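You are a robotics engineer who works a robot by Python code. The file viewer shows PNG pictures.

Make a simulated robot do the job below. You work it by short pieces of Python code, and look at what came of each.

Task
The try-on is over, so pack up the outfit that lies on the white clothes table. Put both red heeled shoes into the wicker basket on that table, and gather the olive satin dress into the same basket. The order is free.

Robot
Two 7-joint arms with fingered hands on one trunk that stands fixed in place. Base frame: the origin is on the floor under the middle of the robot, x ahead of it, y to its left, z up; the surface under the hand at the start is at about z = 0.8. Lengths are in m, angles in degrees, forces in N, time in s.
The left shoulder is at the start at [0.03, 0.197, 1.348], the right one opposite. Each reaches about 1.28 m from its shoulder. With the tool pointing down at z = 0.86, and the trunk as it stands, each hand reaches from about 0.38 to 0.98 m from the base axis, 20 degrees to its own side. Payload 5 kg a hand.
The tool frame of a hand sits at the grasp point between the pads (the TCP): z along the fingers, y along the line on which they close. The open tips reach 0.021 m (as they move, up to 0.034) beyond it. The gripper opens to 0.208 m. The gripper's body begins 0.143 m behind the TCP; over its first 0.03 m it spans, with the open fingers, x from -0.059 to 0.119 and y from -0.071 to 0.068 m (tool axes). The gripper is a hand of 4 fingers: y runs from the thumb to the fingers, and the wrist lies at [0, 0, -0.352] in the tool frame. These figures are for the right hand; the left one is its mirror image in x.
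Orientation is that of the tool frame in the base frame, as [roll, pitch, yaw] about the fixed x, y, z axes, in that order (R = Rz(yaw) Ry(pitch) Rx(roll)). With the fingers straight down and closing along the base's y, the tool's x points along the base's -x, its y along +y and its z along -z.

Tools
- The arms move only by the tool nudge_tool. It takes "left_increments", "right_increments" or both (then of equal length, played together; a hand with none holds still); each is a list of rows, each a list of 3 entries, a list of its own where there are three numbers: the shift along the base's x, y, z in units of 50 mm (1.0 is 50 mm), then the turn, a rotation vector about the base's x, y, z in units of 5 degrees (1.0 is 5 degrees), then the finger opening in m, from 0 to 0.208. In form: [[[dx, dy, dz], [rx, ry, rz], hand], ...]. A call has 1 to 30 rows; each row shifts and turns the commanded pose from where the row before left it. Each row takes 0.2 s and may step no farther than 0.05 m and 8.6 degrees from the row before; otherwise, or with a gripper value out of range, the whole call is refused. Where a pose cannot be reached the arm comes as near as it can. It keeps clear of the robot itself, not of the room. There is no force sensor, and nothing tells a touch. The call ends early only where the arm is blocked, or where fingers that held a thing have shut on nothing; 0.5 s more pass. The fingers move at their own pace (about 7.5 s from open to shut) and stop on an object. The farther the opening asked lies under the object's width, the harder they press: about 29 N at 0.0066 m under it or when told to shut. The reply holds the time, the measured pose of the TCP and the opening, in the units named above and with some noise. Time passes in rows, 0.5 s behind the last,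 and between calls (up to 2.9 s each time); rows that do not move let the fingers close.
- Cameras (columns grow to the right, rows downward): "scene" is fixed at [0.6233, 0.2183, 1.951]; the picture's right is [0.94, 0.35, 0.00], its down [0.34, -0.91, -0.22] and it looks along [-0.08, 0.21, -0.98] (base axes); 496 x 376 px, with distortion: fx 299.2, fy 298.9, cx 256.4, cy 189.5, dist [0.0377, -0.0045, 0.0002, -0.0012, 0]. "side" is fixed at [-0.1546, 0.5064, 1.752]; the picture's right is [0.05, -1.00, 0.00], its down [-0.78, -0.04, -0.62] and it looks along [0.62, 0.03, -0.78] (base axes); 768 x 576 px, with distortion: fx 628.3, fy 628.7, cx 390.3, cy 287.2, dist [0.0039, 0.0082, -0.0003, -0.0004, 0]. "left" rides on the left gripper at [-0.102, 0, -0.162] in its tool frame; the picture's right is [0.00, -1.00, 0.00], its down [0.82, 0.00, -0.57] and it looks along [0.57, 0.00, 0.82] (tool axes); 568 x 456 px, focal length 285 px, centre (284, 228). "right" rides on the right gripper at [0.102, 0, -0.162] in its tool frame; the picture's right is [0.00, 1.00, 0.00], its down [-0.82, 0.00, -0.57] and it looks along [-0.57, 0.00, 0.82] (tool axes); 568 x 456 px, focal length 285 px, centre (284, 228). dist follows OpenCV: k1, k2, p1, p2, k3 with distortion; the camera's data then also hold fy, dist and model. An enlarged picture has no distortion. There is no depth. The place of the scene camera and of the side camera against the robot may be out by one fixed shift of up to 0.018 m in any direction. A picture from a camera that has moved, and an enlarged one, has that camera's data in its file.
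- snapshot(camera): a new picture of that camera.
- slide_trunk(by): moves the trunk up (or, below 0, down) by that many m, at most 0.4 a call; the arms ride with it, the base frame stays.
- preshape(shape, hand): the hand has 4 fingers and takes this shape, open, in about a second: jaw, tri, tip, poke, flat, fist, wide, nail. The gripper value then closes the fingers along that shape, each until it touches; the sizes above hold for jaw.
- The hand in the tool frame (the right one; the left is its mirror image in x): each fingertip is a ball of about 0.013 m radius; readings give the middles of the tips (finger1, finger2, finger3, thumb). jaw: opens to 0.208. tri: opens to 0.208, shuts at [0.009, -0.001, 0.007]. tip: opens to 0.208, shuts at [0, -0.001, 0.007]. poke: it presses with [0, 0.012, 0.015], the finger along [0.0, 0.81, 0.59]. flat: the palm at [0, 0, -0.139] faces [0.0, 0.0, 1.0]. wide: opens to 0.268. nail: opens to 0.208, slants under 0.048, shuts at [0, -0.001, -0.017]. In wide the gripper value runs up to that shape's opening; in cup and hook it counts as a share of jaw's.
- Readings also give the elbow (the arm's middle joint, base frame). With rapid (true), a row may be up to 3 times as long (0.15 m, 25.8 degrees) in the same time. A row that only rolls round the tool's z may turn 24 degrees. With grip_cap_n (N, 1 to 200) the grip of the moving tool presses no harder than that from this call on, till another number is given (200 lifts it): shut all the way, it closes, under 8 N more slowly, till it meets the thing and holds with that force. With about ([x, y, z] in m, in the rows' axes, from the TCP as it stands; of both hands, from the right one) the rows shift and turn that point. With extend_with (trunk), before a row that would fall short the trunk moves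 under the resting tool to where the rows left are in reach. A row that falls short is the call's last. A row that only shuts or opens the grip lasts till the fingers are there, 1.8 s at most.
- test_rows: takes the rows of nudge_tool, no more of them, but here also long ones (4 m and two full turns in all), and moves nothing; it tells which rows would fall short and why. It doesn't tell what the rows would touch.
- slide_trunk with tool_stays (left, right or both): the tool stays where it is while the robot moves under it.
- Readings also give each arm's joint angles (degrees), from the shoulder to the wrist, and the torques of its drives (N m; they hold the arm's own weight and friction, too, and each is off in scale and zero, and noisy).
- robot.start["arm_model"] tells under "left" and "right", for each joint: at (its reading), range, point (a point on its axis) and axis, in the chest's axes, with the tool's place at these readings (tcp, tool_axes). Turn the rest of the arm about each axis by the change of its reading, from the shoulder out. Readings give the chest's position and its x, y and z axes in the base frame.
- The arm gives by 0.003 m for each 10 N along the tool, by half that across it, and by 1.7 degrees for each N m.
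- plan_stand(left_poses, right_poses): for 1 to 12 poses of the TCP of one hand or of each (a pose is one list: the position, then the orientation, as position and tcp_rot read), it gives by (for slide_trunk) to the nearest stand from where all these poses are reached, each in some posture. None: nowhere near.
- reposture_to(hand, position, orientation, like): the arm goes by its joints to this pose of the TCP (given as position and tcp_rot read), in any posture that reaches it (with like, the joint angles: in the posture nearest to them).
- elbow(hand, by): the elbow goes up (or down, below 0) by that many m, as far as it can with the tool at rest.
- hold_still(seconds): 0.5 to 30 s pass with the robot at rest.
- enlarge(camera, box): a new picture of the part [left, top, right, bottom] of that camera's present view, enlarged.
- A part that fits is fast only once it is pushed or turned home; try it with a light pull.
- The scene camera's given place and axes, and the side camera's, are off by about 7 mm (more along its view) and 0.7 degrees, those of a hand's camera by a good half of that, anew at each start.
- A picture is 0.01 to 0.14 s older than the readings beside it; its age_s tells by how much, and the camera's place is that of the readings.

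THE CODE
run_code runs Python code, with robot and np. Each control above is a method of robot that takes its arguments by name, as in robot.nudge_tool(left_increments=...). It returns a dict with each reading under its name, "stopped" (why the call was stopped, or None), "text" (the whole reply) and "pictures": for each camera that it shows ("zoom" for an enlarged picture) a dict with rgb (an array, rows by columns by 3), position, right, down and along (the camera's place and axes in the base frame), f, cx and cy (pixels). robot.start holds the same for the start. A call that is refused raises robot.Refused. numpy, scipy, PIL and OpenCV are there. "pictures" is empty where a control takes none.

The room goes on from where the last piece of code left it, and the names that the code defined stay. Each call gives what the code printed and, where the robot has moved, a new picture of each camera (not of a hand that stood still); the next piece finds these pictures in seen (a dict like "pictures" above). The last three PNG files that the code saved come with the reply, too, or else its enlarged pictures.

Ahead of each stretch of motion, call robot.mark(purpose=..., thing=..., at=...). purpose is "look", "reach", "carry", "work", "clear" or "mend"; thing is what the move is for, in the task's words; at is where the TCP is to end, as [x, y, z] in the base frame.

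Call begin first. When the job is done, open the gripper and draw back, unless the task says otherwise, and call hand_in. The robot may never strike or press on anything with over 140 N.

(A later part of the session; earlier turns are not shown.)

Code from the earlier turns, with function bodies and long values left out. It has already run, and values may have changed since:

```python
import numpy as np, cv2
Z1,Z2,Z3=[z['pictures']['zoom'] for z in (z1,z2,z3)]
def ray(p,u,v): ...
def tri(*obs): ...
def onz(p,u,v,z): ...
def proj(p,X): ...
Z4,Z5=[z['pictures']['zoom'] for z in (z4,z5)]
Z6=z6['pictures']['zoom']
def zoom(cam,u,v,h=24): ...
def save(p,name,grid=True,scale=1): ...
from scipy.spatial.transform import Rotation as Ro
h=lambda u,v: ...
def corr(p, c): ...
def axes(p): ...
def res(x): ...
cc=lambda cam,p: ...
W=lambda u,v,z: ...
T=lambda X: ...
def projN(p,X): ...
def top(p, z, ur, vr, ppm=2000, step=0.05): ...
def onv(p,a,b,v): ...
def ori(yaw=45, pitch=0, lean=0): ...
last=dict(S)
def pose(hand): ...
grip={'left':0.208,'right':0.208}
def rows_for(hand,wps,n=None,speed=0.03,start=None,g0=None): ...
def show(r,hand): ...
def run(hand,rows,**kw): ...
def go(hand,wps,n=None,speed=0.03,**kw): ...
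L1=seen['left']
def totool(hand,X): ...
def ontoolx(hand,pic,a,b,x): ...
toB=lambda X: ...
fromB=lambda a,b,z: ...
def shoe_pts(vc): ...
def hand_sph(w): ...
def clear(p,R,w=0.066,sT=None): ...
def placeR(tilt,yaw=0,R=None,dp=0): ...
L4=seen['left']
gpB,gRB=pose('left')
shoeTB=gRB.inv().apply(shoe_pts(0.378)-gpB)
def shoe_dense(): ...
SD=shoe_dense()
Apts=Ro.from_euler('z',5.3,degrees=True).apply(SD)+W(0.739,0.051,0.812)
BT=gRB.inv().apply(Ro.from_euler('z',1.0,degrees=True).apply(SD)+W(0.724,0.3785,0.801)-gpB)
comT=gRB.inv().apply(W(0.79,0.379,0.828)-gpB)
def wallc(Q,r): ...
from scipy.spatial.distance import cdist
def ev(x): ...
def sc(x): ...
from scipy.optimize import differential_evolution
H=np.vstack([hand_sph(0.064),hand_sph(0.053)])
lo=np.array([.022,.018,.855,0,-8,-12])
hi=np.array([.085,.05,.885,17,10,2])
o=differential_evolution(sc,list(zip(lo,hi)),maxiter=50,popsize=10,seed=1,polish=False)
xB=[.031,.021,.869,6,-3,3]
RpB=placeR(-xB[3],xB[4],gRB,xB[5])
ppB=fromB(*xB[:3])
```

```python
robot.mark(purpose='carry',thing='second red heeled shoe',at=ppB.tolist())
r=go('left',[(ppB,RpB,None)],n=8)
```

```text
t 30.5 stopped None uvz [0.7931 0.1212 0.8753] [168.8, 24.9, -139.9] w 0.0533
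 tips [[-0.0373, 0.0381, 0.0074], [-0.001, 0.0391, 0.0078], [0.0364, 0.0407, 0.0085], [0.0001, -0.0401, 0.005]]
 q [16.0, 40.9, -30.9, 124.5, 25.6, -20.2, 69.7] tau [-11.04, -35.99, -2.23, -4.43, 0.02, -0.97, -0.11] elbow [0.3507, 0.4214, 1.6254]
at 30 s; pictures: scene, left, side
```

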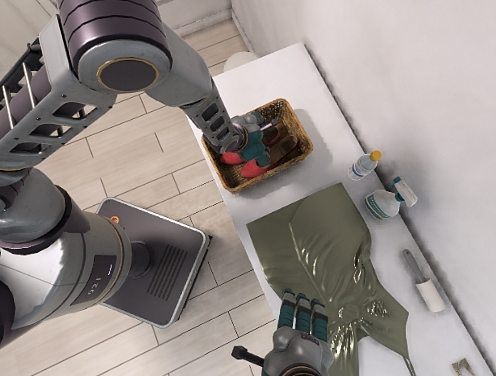

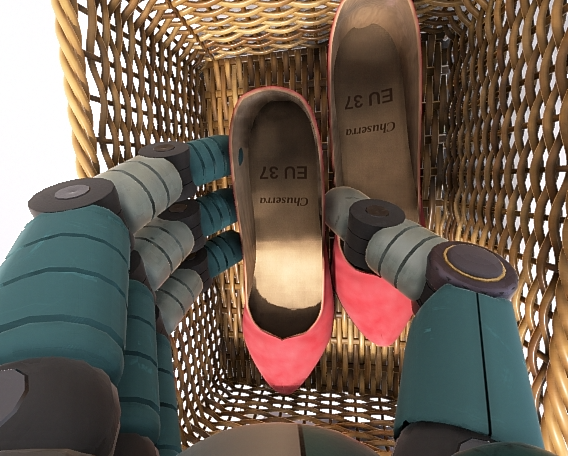

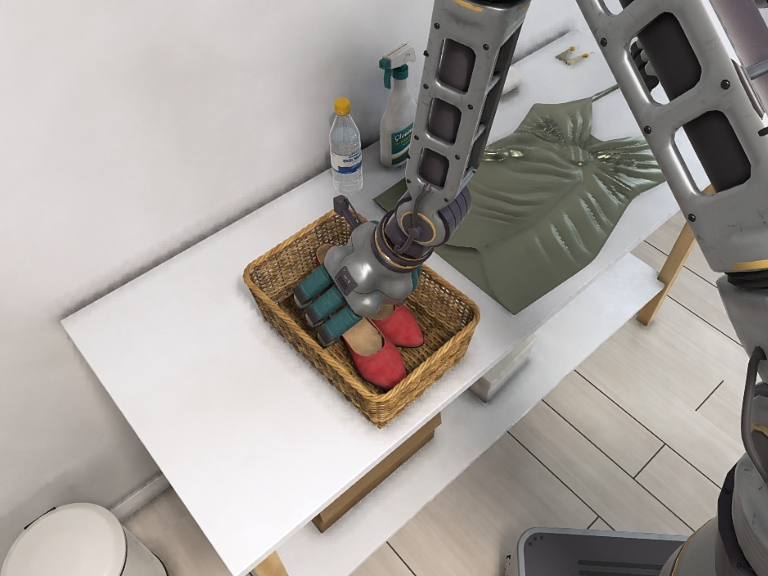

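```python
p,R=pose('left')
robot.mark(purpose='clear',thing='second red heeled shoe',at=(p+W(0,0,0.002)).tolist())
d=(W(0,0.0,0.002)/0.05).tolist()
r=run('left',[[d,[0,0,0],0.066],[[0,0,0],[0,0,0],0.066],[[0,0,0],[0,0,0],0.066]])
```

```text
t 31.5 stopped None uvz [0.7939 0.1224 0.8749] [168.8, 24.6, -140.1] w 0.0647
 tips [[-0.0369, 0.0452, 0.0081], [-0.0003, 0.0462, 0.0077], [0.0375, 0.0465, 0.0084], [0.0, -0.0452, 0.0043]]
 q [15.8, 41.0, -31.2, 124.4, 25.9, -19.7, 69.5] tau [-13.28, -40.67, -3.69, -7.25, 0.1, -2.05, 0.16] elbow [0.3557, 0.4201, 1.625]
at 31 s; pictures: scene, left, side
```

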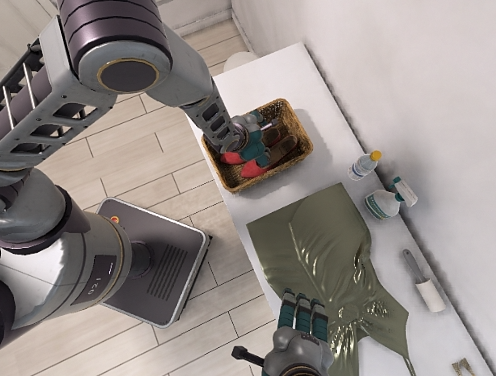

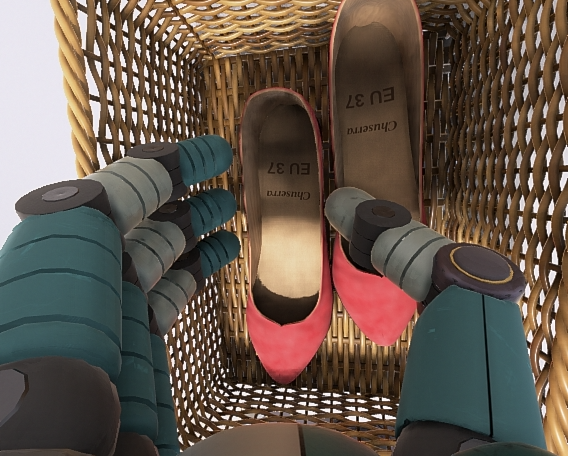

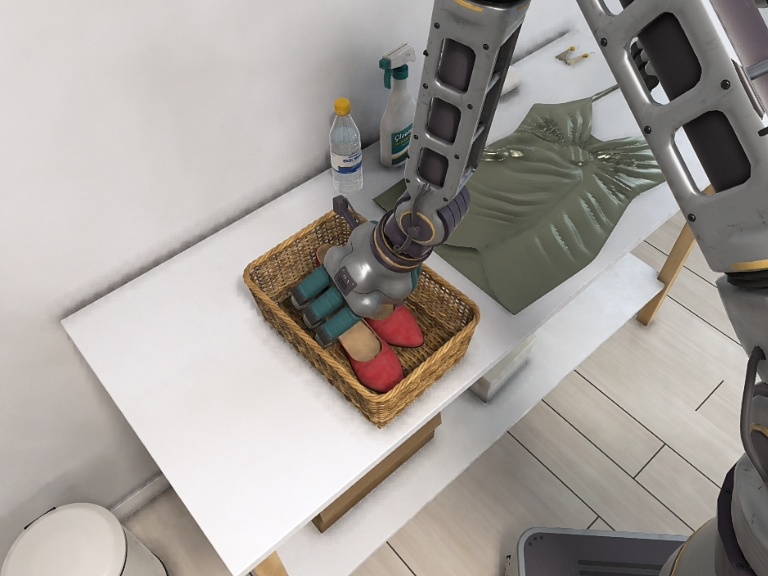

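```python
RD=ori(-45,0)
gD=W(0.80,-0.485,0.823)
p,R=pose('left')
rows=rows_for('left',[(p+W(-0.01,-0.005,0.09),None,None),(W(0.78,0.03,1.03),ori(30,14,-6),0.18),(W(0.79,-0.3,1.0),ori(-25,3),0.18),(gD+W(0,0,.07),RD,None),(gD,RD,None),(W(0.78,-0.42,1.2),RD,None),(W(0.765,-0.3,1.45),RD,None),(W(0.765,0.1,1.45),RD,None),(W(0.765,0.1,0.95),RD,None)],n=30)
print(robot.test_rows(left_increments=rows)['text'])
rows=rows_for('right',[(gD+W(0,0,.07),RD,None),(gD,RD,None)],n=10)
print(robot.test_rows(right_increments=rows)['text'])
print('corner',T(tri((cc('left',L1),262,337),(cc('left',Z6),445,407),(cc('scene',Z2),84,134))[0]))
print('hemF',T(tri((cc('left',L4),399,47),(cc('side',Z4),39,327),(cc('scene',Z5),211,22))[0]))
print('hemN',T(tri((cc('left',L4),360,328),(cc('side',Z4),332,566),(cc('scene',Z5),36,99))[0]))
```

```text
every row is in reach
left fingertips at the last pose, as now bent (base frame): [[0.528, 0.618, 0.94], [0.503, 0.645, 0.941], [0.477, 0.671, 0.94], [0.438, 0.581, 0.943]]
right hand would fall short: row 5, 6, 7, 8, 9, 10 (row 5: the arm is stretched; short by 0.016 m and 2.0 degrees; no clear posture reaches the last pose from here; it does with the tool turned by [21.0, -21.0, 0.0] degrees about the base axes; with extend_with the robot looks for a place from which the rows are in reach)
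right fingertips at the last pose, as now bent (base frame): [[0.962, 0.329, 0.816], [0.989, 0.303, 0.816], [1.015, 0.277, 0.816], [0.822, 0.137, 0.819]]
corner [0.5688 0.5008 0.7958]
hemF [ 1.0202 -0.1401  0.802 ]
hemN [ 0.61   -0.1371  0.8011]
at 31 s; pictures: scene, side
```

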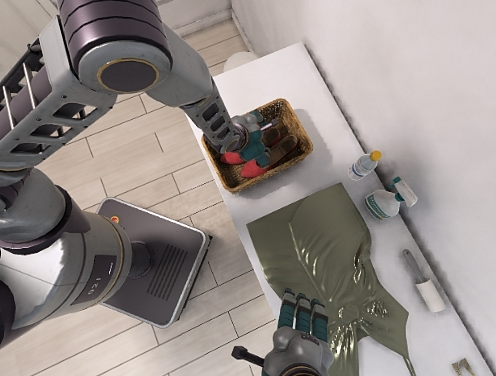

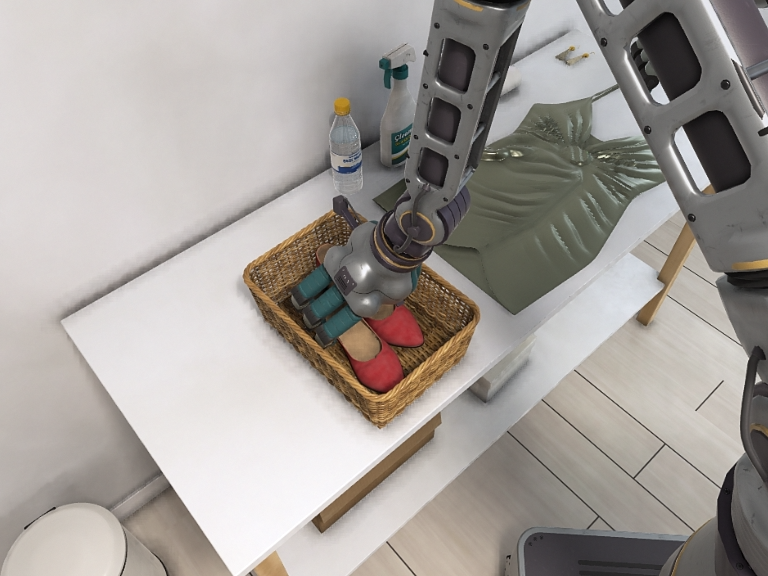

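```python
p,R=pose('left')
up=p+W(-0.008,-0.004,0.08)
robot.mark(purpose='clear',thing='second red heeled shoe',at=up.tolist())
r=go('left',[(up,None,0.066)],n=5)
robot.mark(purpose='reach',thing='olive satin dress',at=gD.tolist())
rl=rows_for('left',[(W(0.78,0.03,1.02),ori(30,16,-7),0.16),(W(0.79,-0.3,1.0),ori(-22,4),0.16),(gD+W(0,0,.06),RD,0.16)],n=24)
rr=rows_for('right',[(np.array([0.66,-0.24,1.158]),None,0.208)],n=13)+[[[0,0,0],[0,0,0],0.208]]*11
r=robot.nudge_tool(left_increments=rl,right_increments=rr);last.update(r);grip['left']=0.16;show(r,'left');show(r,'right')
```

```text
t 32.8 stopped None uvz [0.7857 0.1184 0.9529] [168.3, 24.4, -140.2] w 0.0654
 tips [[-0.0364, 0.0458, 0.0086], [-0.0003, 0.0462, 0.0077], [0.0371, 0.046, 0.0089], [-0.0005, -0.0486, 0.0051]]
 q [2.7, 33.8, -42.9, 128.1, 32.6, -12.7, 63.2] tau [-11.94, -34.16, -4.56, -9.18, 0.01, -2.53, 0.06] elbow [0.3228, 0.3706, 1.6899]
t 38.8 stopped None uvz [ 0.8018 -0.4854  0.8838] [179.5, -0.3, 134.9] w 0.1588
 tips [[-0.0376, 0.0927, 0.0082], [-0.0006, 0.0927, 0.0096], [0.0372, 0.0935, 0.0081], [0.0001, -0.0954, 0.0042]]
 q [-9.3, 77.9, -36.6, 46.4, 17.6, 59.4, 36.3] tau [-24.26, -65.62, -4.74, -19.03, 0.15, -0.2, 0.12] elbow [0.505, 0.1702, 1.4273]
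t 38.8 stopped None uvz [ 0.2938 -0.6345  1.1604] [-179.9, 0.0, -180.0] w 0.2079
 tips [[0.0376, 0.1157, 0.0093], [-0.0002, 0.1159, 0.0091], [-0.0367, 0.1163, 0.009], [-0.0003, -0.1185, 0.0062]]
 q [-1.8, 25.7, -0.3, 102.4, -24.7, 54.9, -73.7] tau [-16.08, -44.31, 3.48, -15.86, -0.1, 0.4, -0.76] elbow [0.2742, -0.3287, 1.7402]
at 39 s; pictures: scene, right, left, side
```

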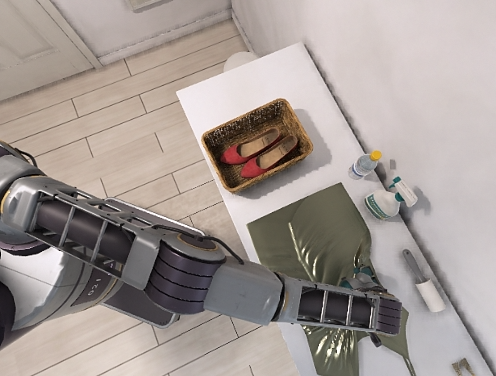

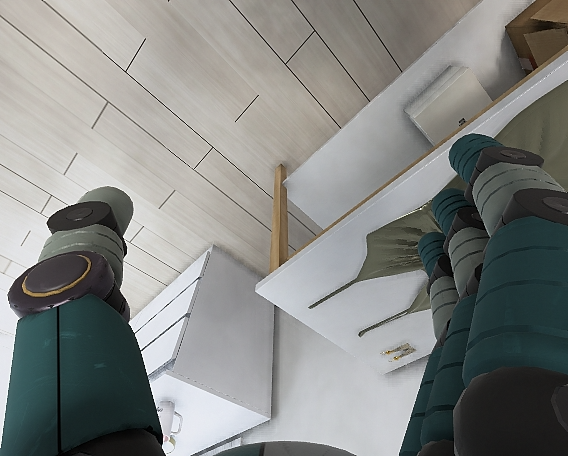

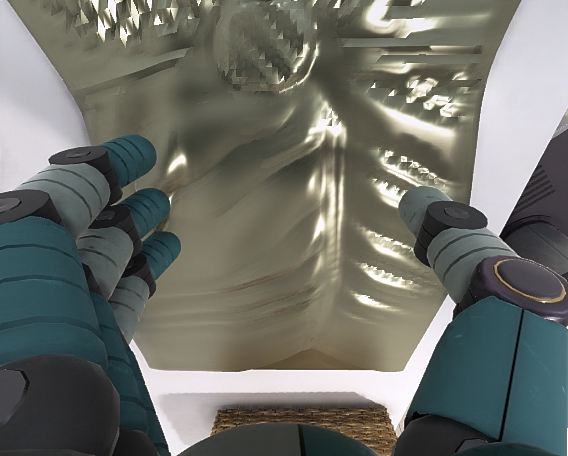

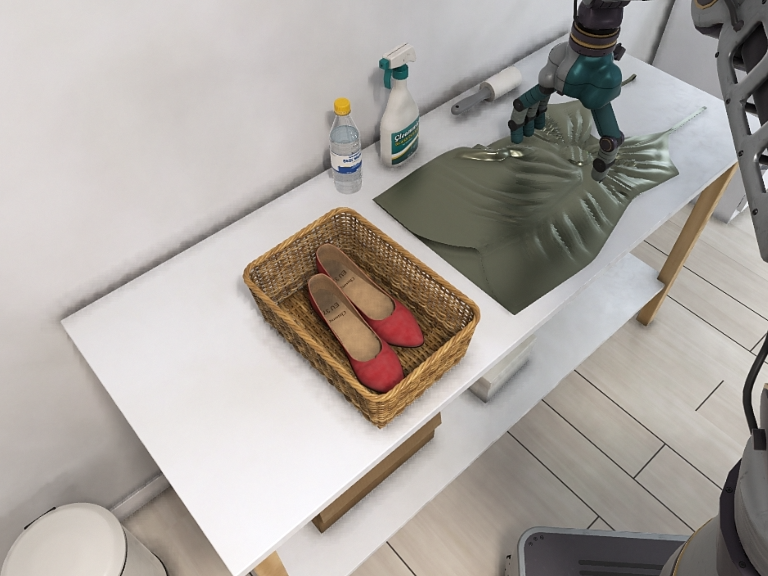

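```python
L6=seen['left'];pl=cc('left',L6)
for n,a,o in [('hemN',(403,371),[(cc('left',L4),360,328),(cc('side',Z4),332,566),(cc('scene',Z5),36,99)]),('hemF',(152,369),[(cc('left',L4),399,47),(cc('side',Z4),39,327),(cc('scene',Z5),211,22)])]:
    X,e=tri((pl,*a),*o);print(n,T(X),e)
p,R=pose('left')
Zs=robot.enlarge(camera='side',box=[490,90,640,200])['pictures']['zoom']
im=np.array(Zs['rgb']).astype(np.uint8).copy()
for t in last['left_fingertips']:
    q=proj(cc('side',Zs),p+R.apply(t));cv2.circle(im,(int(q[0]),int(q[1])),int(Zs['f']*.013/1.35),(255,0,0),1)
save(im,'a.png')
save(np.hstack([top(cc(c,q),0.804,(0.58,1.05),(-0.68,-0.38),1600) for c,q in (('left',L6),('side',Z4),('scene',Z5))]),'b.png')
```

```text
hemN [ 0.6105 -0.1366  0.8019] [0.0013, 0.0015, 0.0026, 0.0006]
hemF [ 1.0184 -0.1392  0.8033] [0.0028, 0.002, 0.0019, 0.0013]
at 39 s; pictures: a.png, b.png
```

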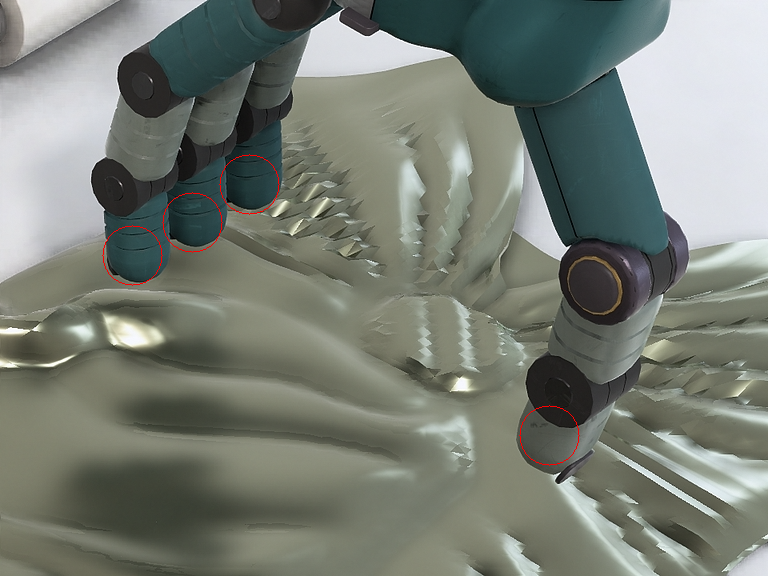

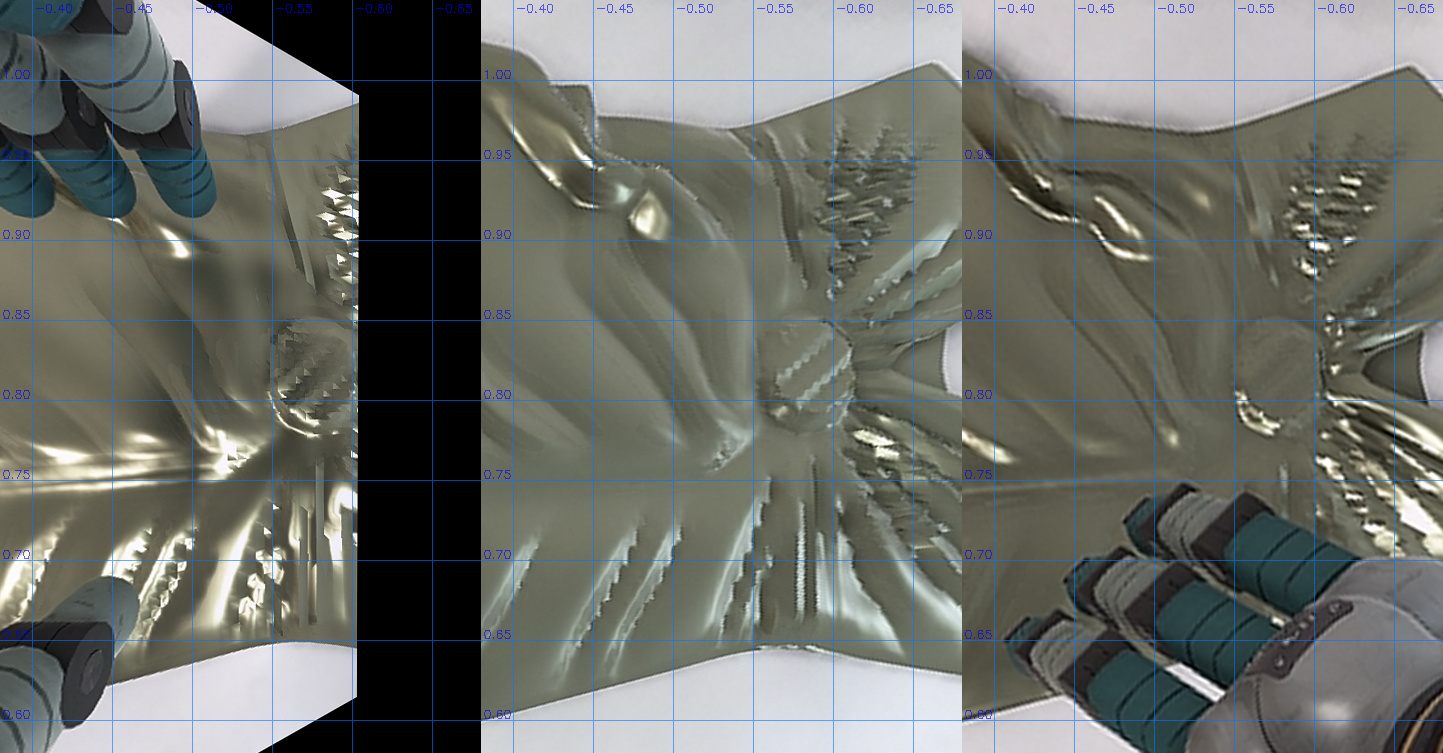

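```python
RD=ori(-45,0.8);gD=W(0.804,-0.492,0.8205)
robot.mark(purpose='reach',thing='olive satin dress',at=gD.tolist())
r=go('left',[(gD+W(0,0,.02),RD,None),(gD,RD,None)],n=7)
p,R=pose('left');print([T(p+R.apply(t)) for t in last['left_fingertips']],last['chest position'])
```

```text
t 40.5 stopped None uvz [ 0.8035 -0.4919  0.8219] [179.5, 0.3, 134.9] w 0.1588
 tips [[-0.0376, 0.0927, 0.0082], [-0.0006, 0.0927, 0.0096], [0.0372, 0.0935, 0.0081], [0.0001, -0.0954, 0.0042]]
 q [-6.2, 83.9, -35.6, 40.4, 17.7, 58.4, 37.2] tau [-23.55, -61.34, -4.62, -17.08, 0.33, -0.33, 0.24] elbow [0.5053, 0.1738, 1.3734]
[array([ 0.8962, -0.5297,  0.8147]), array([ 0.8963, -0.4927,  0.8131]), array([ 0.8971, -0.4549,  0.8144]), array([ 0.7081, -0.4917,  0.8169])] [0.0058, -0.0004, 1.3465]
at 41 s; pictures: scene, left, side
```

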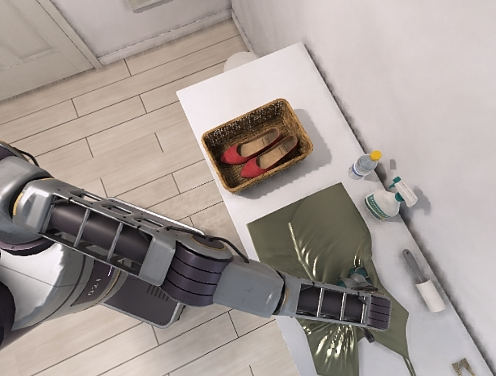

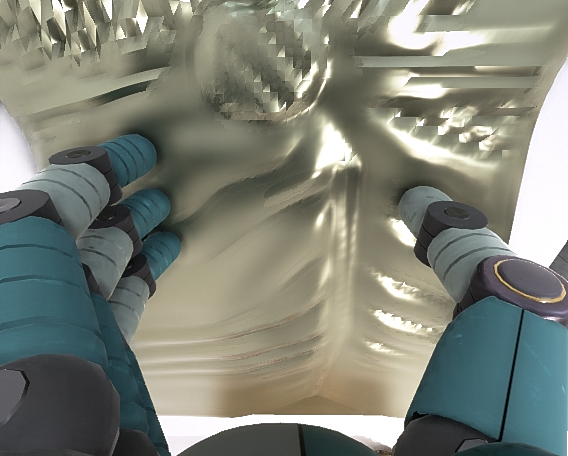

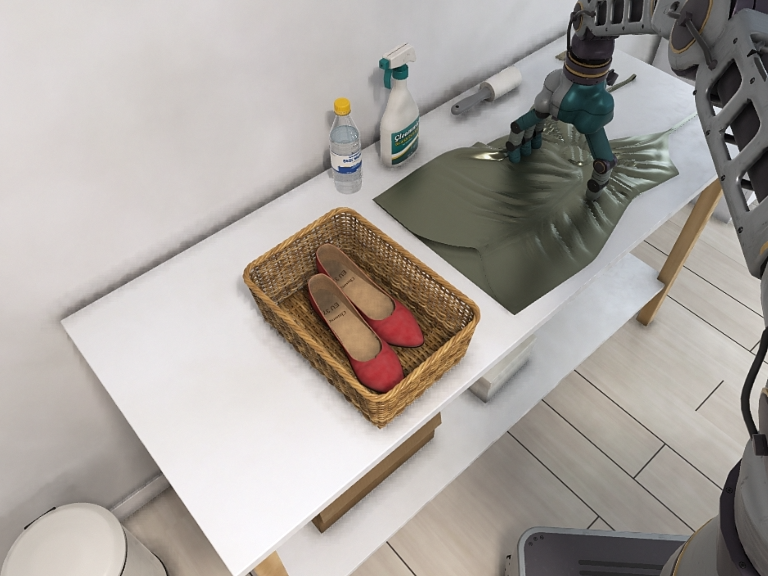

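```python
robot.mark(purpose='work',thing='olive satin dress',at=(gD+W(0,0,-.002)).tolist())
r=run('left',[[[0,0,-0.04],[0,0,0],0.11],[[0,0,0],[0,0,0],0.11]],grip_cap_n=200)
```

```text
t 41.4 stopped None uvz [ 0.8044 -0.4919  0.8236] [179.4, 0.4, 135.0] w 0.1307
 tips [[-0.037, 0.0729, 0.0084], [-0.0003, 0.0754, 0.0088], [0.0371, 0.0707, 0.0078], [0.0002, -0.086, 0.0044]]
 q [-6.1, 83.9, -35.5, 40.2, 17.7, 58.2, 37.1] tau [-22.63, -58.58, -4.88, -15.37, 0.08, 0.03, 0.06] elbow [0.5102, 0.1786, 1.373]
at 42 s; pictures: scene, left, side
```

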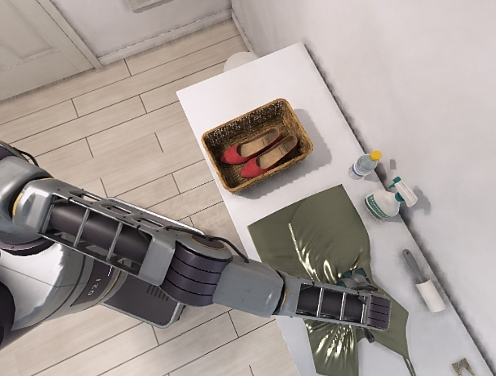

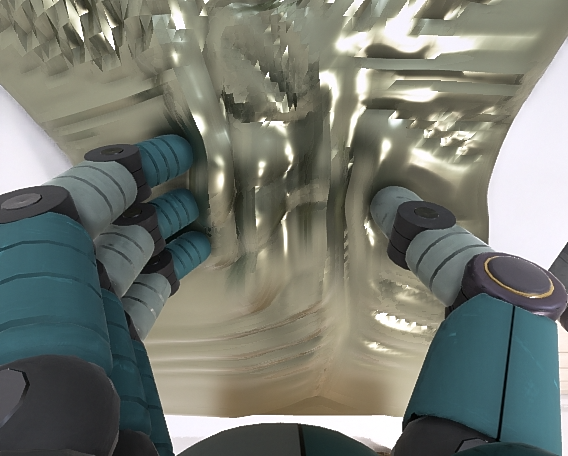

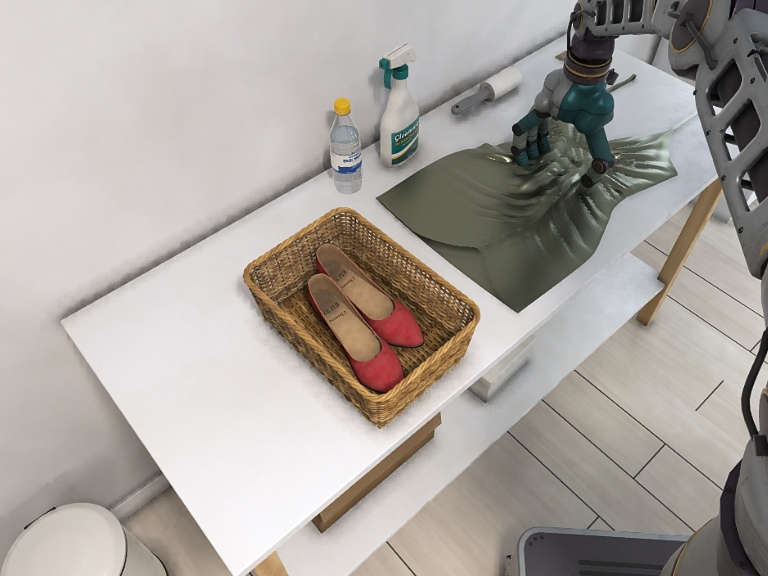

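```python
r=run('left',[[[0,0,0.02],[0,0,0],0.0]]+[[[0,0,0],[0,0,0],0.0]]*19)
```

```text
t 46.9 stopped None uvz [ 0.8046 -0.4931  0.8248] [179.2, 0.3, 134.9] w 0.0104
 tips [[-0.037, 0.0063, 0.0052], [0.0, 0.0172, 0.0084], [0.0375, 0.0066, 0.0057], [-0.0003, -0.0155, 0.0022]]
 q [-6.3, 83.7, -35.5, 40.6, 17.7, 58.0, 37.1] tau [-20.59, -57.05, -3.88, -13.52, 0.17, 0.05, 0.23] elbow [0.5104, 0.1783, 1.3723]
at 47 s; pictures: scene, left, side
```

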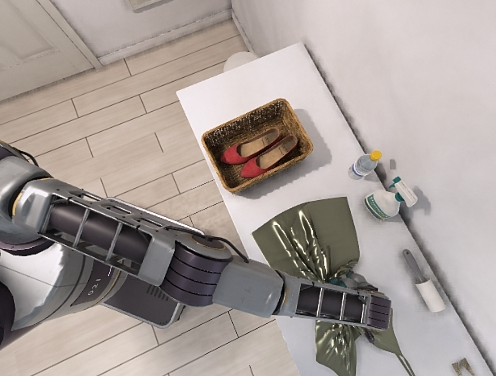

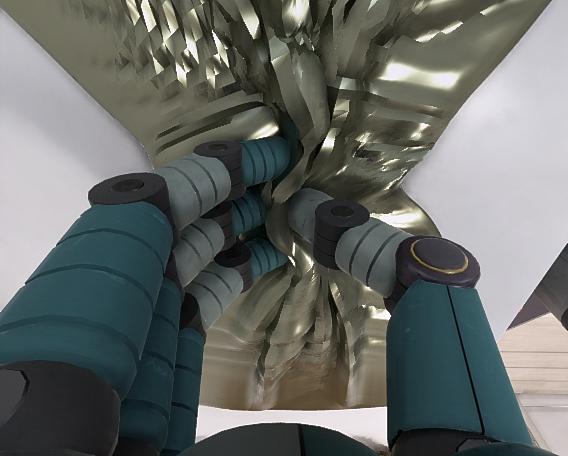

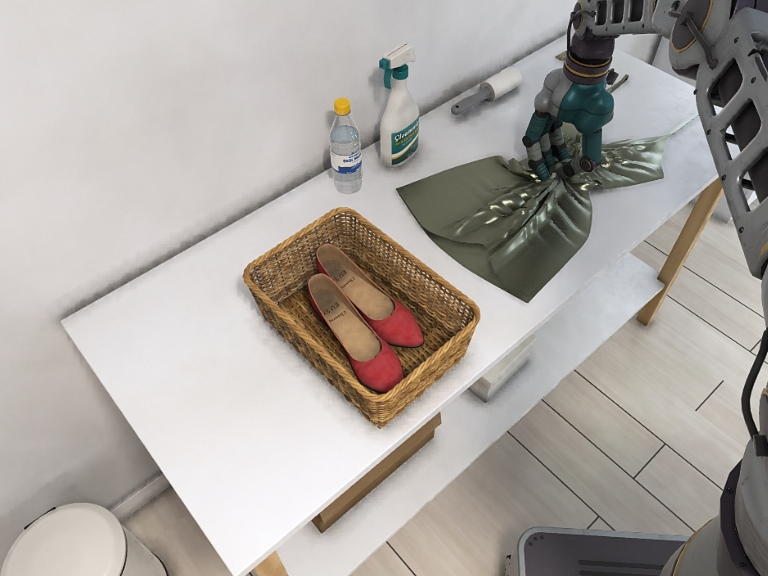

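```python
robot.mark(purpose='carry',thing='olive satin dress',at=fromB(0,0,0.95).tolist())
r=go('left',[(W(0.803,-0.49,0.92),None,None),(W(0.79,-0.45,1.15),None,None),(W(0.78,-0.40,1.32),None,None)],n=20)
Zs=robot.enlarge(camera='side',box=[420,0,768,300])['pictures']['zoom']
```

```text
t 51.8 stopped None uvz [ 0.7785 -0.3977  1.3153] [179.3, 0.3, 135.0] w 0.0011
 tips [[-0.0369, 0.0026, 0.0054], [-0.0004, 0.0173, 0.0108], [0.0369, -0.0014, 0.0042], [0.0004, -0.0129, 0.0028]]
 q [-22.8, 47.1, -44.9, 54.3, 11.3, 83.7, 34.0] tau [-20.49, -50.32, -5.28, -22.64, -0.08, 0.15, -0.02] elbow [0.3851, 0.1905, 1.6723]
at 53 s; pictures: scene, left, side, 058_zoom.png
```

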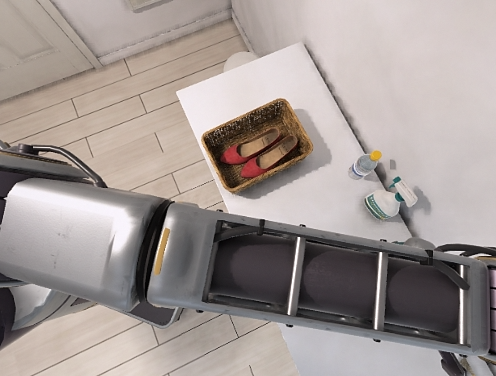

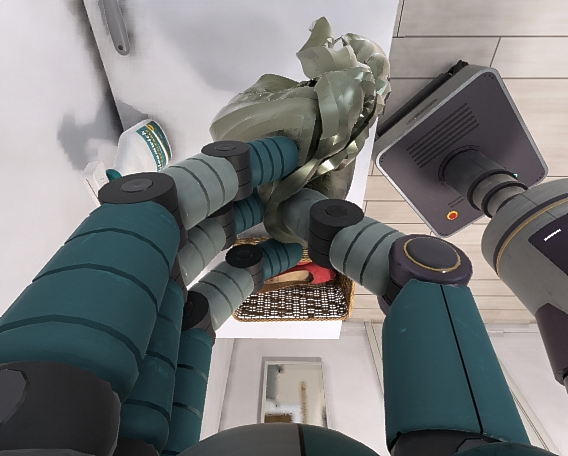

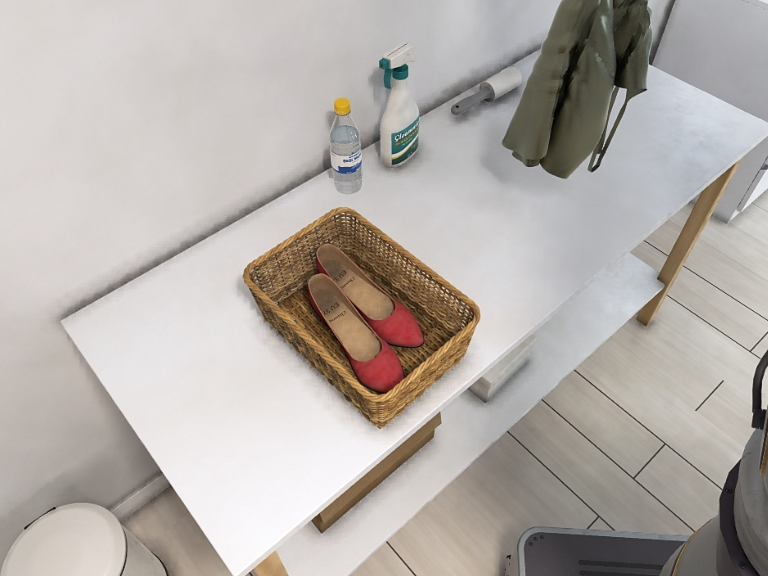

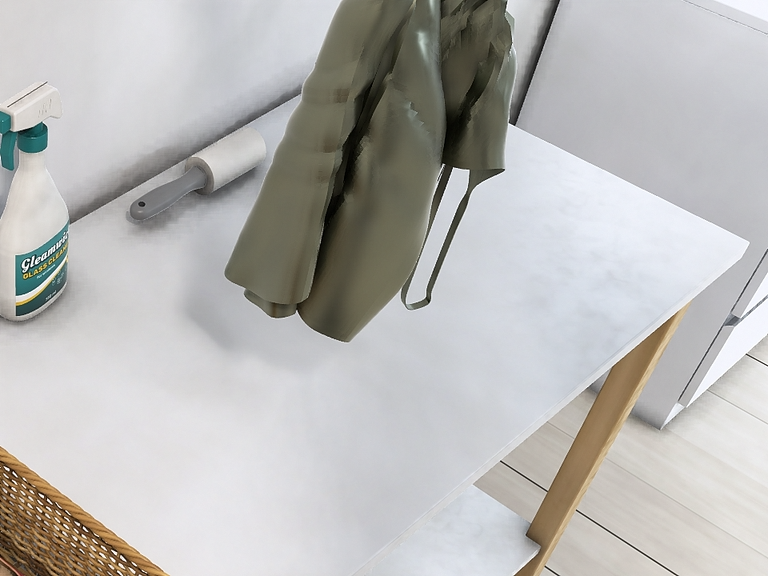

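```python
robot.mark(purpose='carry',thing='olive satin dress',at=fromB(0,0,0.95).tolist())
r=go('left',[(W(0.775,-0.30,1.415),None,None),(W(0.765,-0.1,1.44),None,None),(W(0.755,0.118,1.435),None,None)],n=22)
Zs=robot.enlarge(camera='side',box=[200,60,620,440])['pictures']['zoom']
```

```text
t 59.4 stopped None uvz [0.7538 0.117  1.4348] [179.4, 0.2, 134.9] w 0.0011
 tips [[-0.0369, 0.0026, 0.0054], [-0.0004, 0.0173, 0.0108], [0.0369, -0.0014, 0.0042], [0.0004, -0.0129, 0.0028]]
 q [-27.5, -1.0, -56.6, 85.8, -18.2, 84.0, 15.8] tau [-7.54, -5.58, 6.6, -21.85, -0.08, 0.04, -0.02] elbow [0.0568, 0.3846, 1.7913]
at 60 s; pictures: scene, left, side, 061_zoom.png
```

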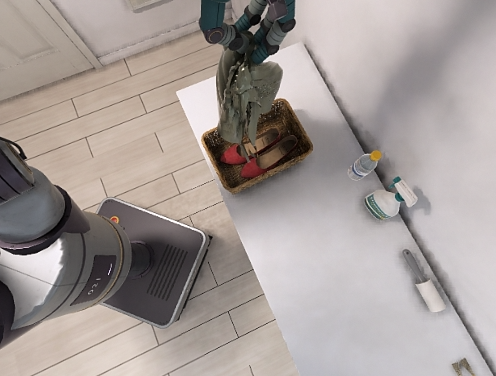

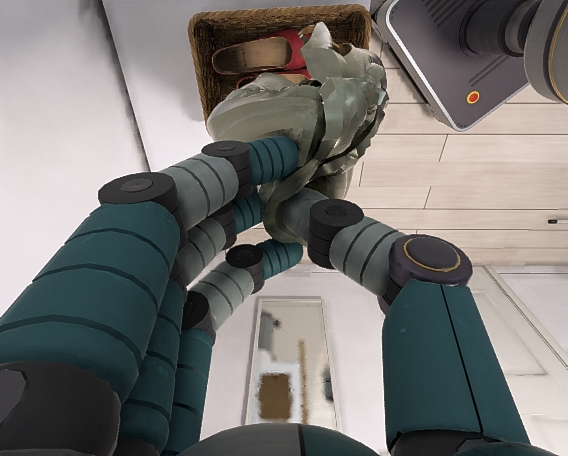

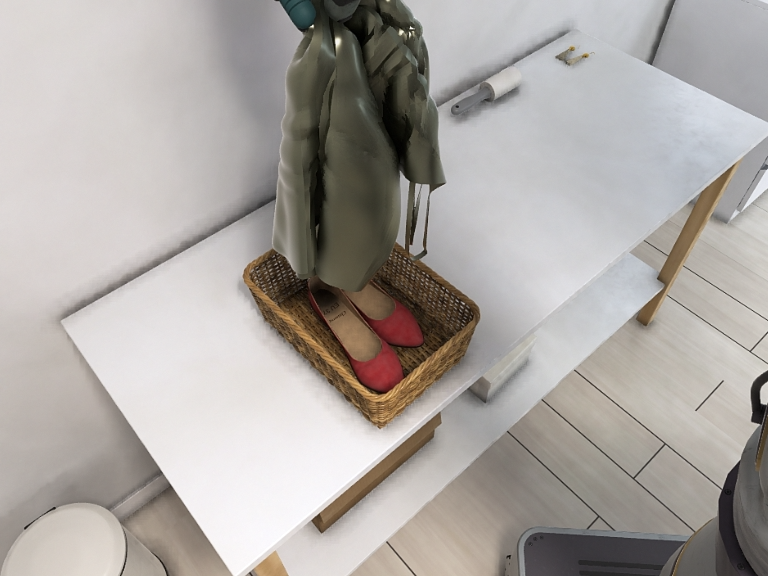

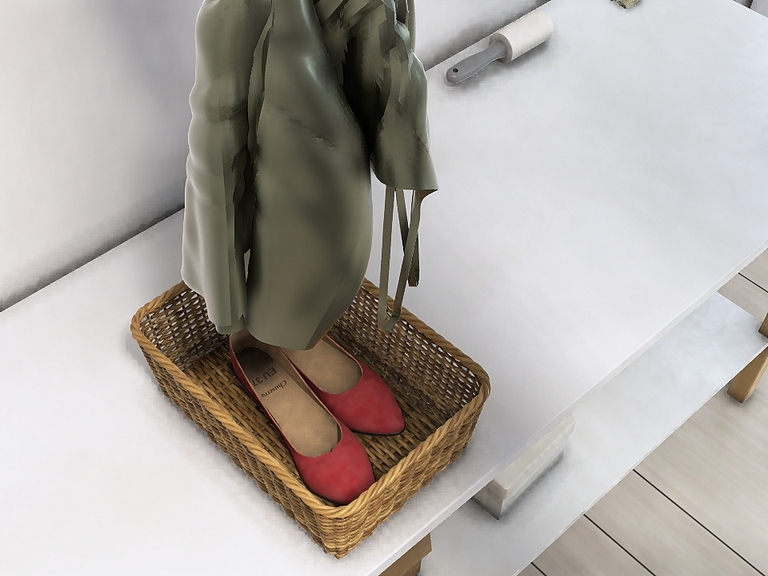

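```python
Zq=robot.enlarge(camera='scene',box=[190,50,320,170])['pictures']['zoom'];save(Zq,'a.png',scale=2)
Zl=robot.enlarge(camera='left',box=[180,0,420,200])['pictures']['zoom'];save(Zl,'b.png',scale=1.5)
ps=cc('side',Zs);pq=cc('scene',Zq)
im=cv2.resize(np.array(Zq['rgb']).astype(np.uint8),None,fx=2,fy=2,interpolation=cv2.INTER_CUBIC)
for n,a,b,col,zs in [('strap1',388,328,(255,0,0),(.96,1.0,1.04)),('strap2',414,285,(0,0,255),(.96,1.0,1.04)),('hemL',184,277,(255,255,0),(1.02,1.06,1.10)),('hemN',305,349,(0,255,255),(1.02,1.06,1.10)),('hemM',222,333,(255,0,255),(1.02,1.06,1.10)),('bod',437,189,(0,255,0),(1.12,1.16,1.2))]:
    print(n,[toB(onz(ps,a,b,z)).round(3) for z in zs])
    for z in zs:
        q=proj(pq,onz(ps,a,b,z))*2;cv2.circle(im,(int(q[0]),int(q[1])),4,col,1);cv2.putText(im,'%.2f'%z,(int(q[0])+5,int(q[1])),0,.35,col,1)
save(im,'c.png')
```

```text
strap1 [array([-0.056, -0.07 ,  0.96 ]), array([-0.079, -0.046,  1.   ]), array([-0.101, -0.022,  1.04 ])]
strap2 [array([-0.032, -0.134,  0.96 ]), array([-0.056, -0.107,  1.   ]), array([-0.08, -0.08,  1.04])]
hemL [array([0.106, 0.07 , 1.02 ]), array([0.073, 0.088, 1.06 ]), array([0.039, 0.106, 1.1  ])]
hemN [array([-0.052,  0.043,  1.02 ]), array([-0.077,  0.062,  1.06 ]), array([-0.102,  0.082,  1.1  ])]
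hemM [array([0.02 , 0.088, 1.02 ]), array([-0.009,  0.105,  1.06 ]), array([-0.037,  0.122,  1.1  ])]
bod [array([-0.056, -0.132,  1.12 ]), array([-0.084, -0.099,  1.16 ]), array([-0.113, -0.065,  1.2  ])]
at 65 s; pictures: a.png, b.png, c.png
```

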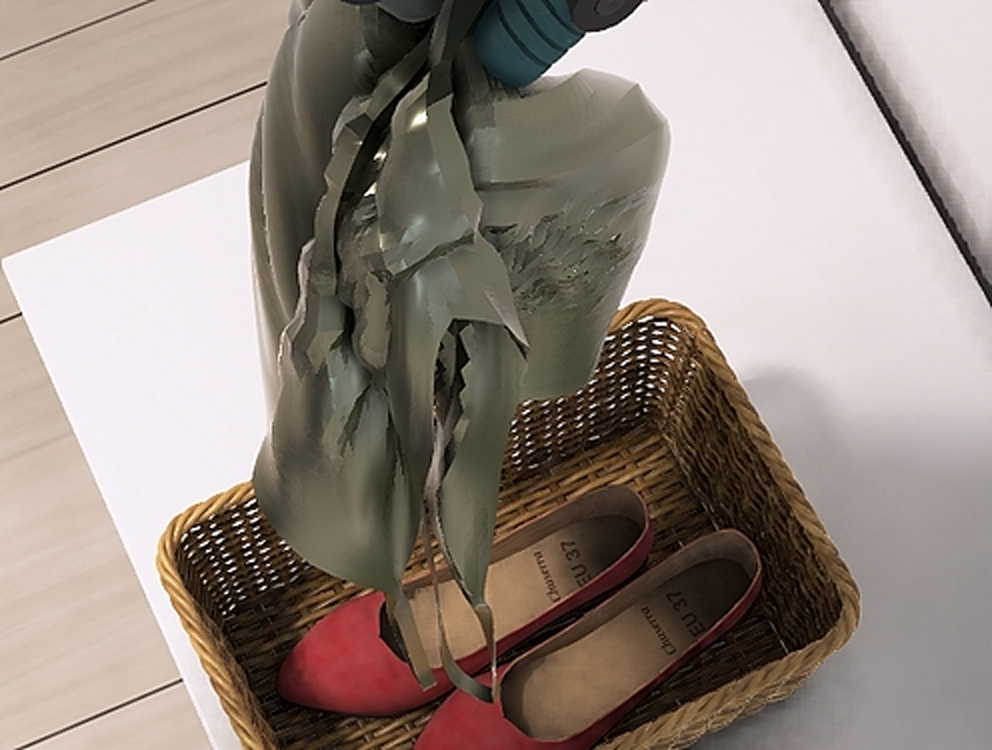

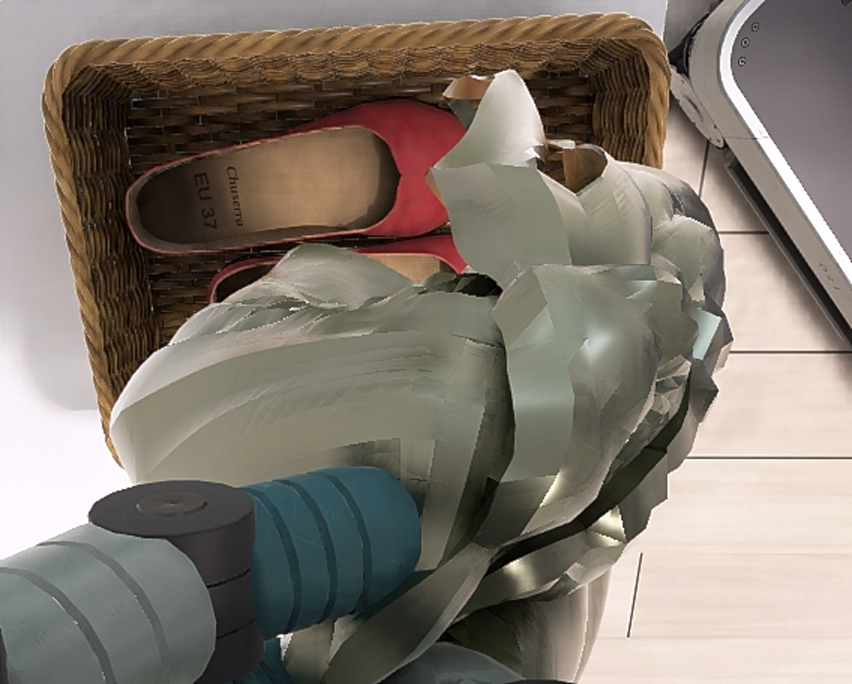

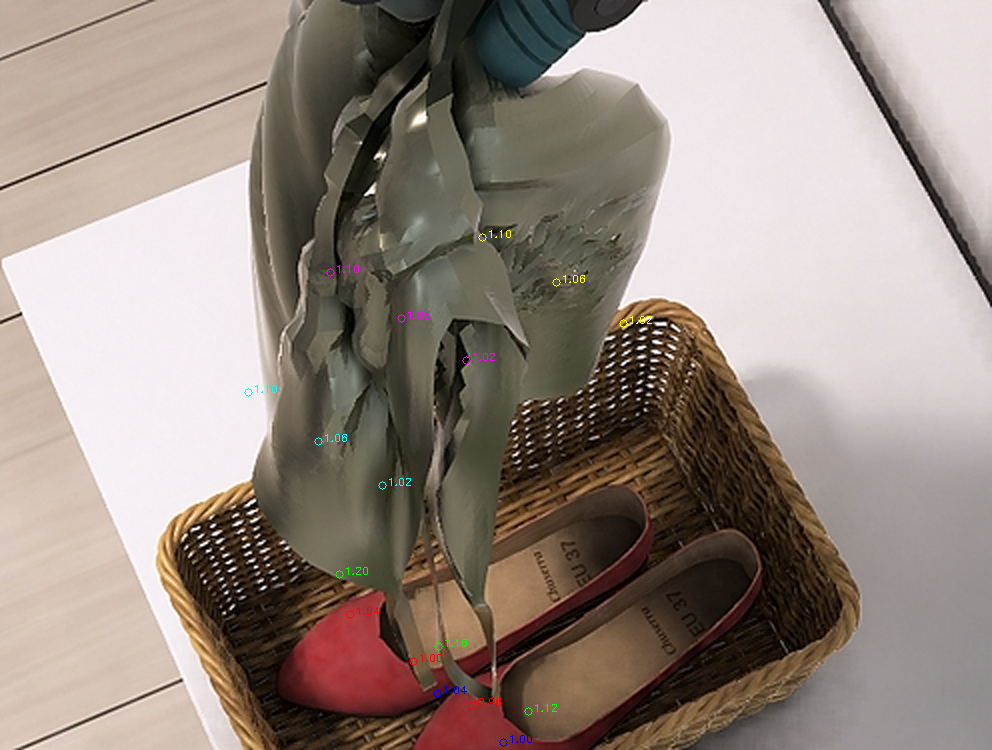

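```python
RE=ori(-73,0)
robot.mark(purpose='carry',thing='olive satin dress',at=fromB(0,0,0.93).tolist())
r=go('left',[(fromB(-0.018,0.006,1.37),ori(-62,0),None),(fromB(-0.025,0.0,1.31),RE,None),(fromB(-0.02,0.0,1.19),RE,None)],n=18)
Zs=robot.enlarge(camera='side',box=[220,140,540,440])['pictures']['zoom']
Zq=robot.enlarge(camera='scene',box=[185,70,335,200])['pictures']['zoom']
```

```text
t 69.7 stopped None uvz [0.744  0.1031 1.1874] [179.9, 0.1, 107.0] w 0.0
 tips [[-0.037, 0.0008, 0.0048], [-0.0004, 0.0173, 0.0108], [0.0374, -0.0037, 0.0032], [0.0005, -0.0108, 0.0018]]
 q [-16.0, 12.7, -60.1, 107.8, -4.4, 52.1, -22.8] tau [-10.84, -19.42, 0.52, -19.05, 0.15, 0.04, 0.24] elbow [0.1648, 0.3564, 1.784]
at 71 s; pictures: scene, left, side, 066_zoom.png, 067_zoom.png
```

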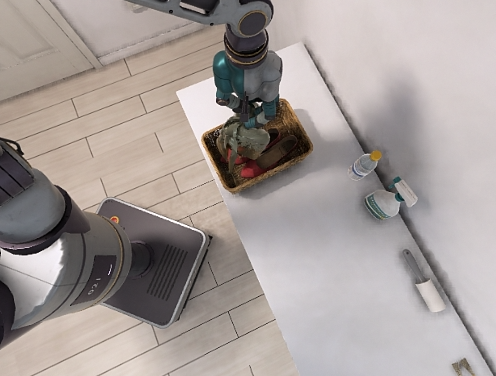

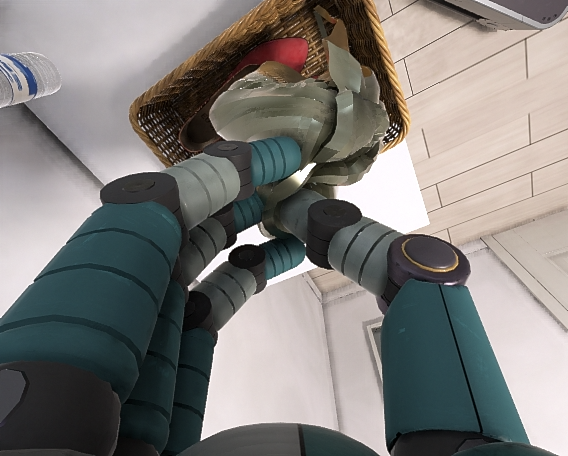

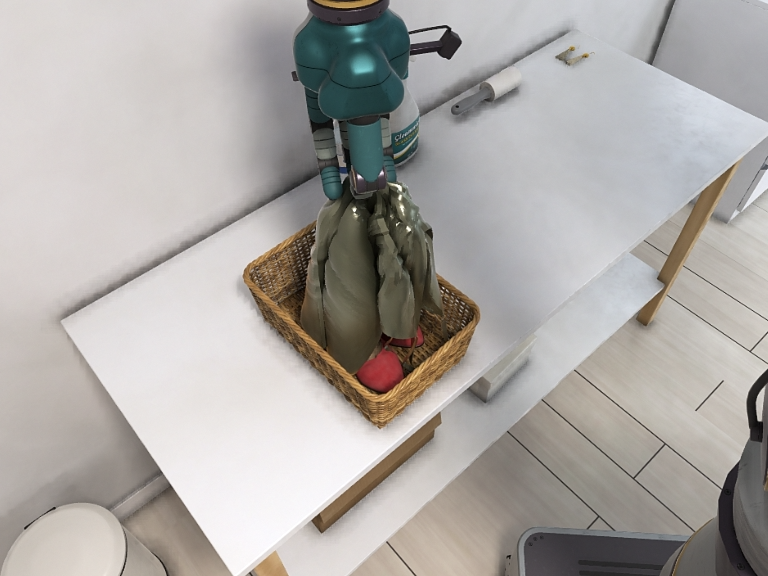

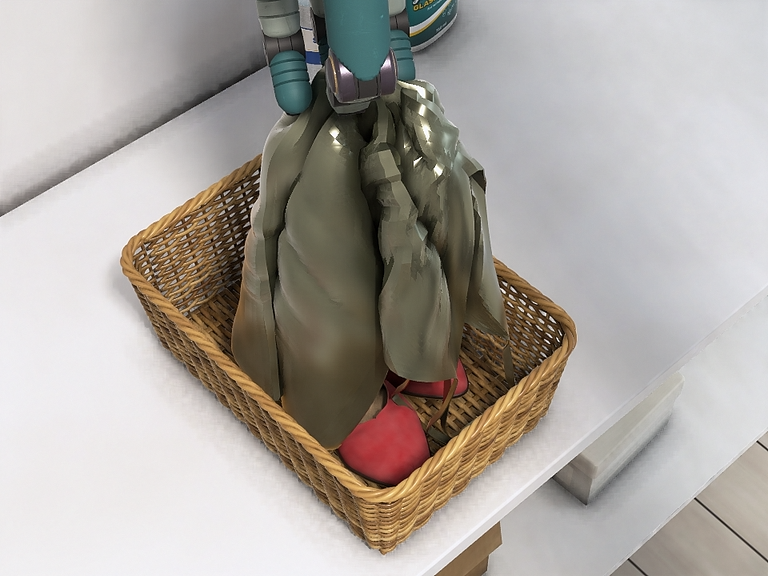

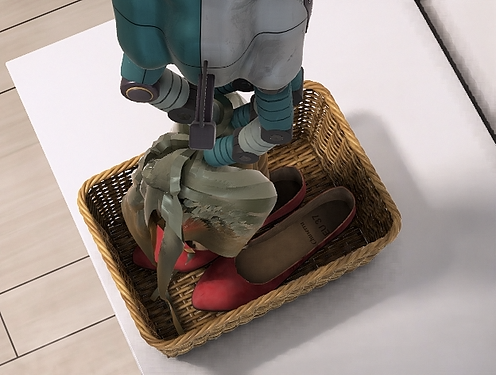

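```python
r=go('left',[(fromB(-0.008,-0.006,1.12),ori(-68,0),None),(fromB(0.015,-0.012,1.03),ori(-60,0),None)],n=12)
Zs=robot.enlarge(camera='side',box=[220,160,520,440])['pictures']['zoom']
Zq=robot.enlarge(camera='scene',box=[185,70,335,200])['pictures']['zoom']
```

```text
t 74.3 stopped None uvz [0.7799 0.09   1.0326] [-179.9, -0.2, 120.0] w 0.0
 tips [[-0.037, 0.0008, 0.0048], [-0.0004, 0.0173, 0.0108], [0.0363, -0.0051, 0.0022], [0.0005, -0.0108, 0.0018]]
 q [1.0, 30.6, -50.4, 107.0, 14.1, 38.2, -24.2] tau [-13.14, -34.98, -4.59, -15.5, 0.2, 0.11, 0.12] elbow [0.2961, 0.3698, 1.7101]
at 74 s; pictures: scene, left, side, 070_zoom.png, 071_zoom.png
```

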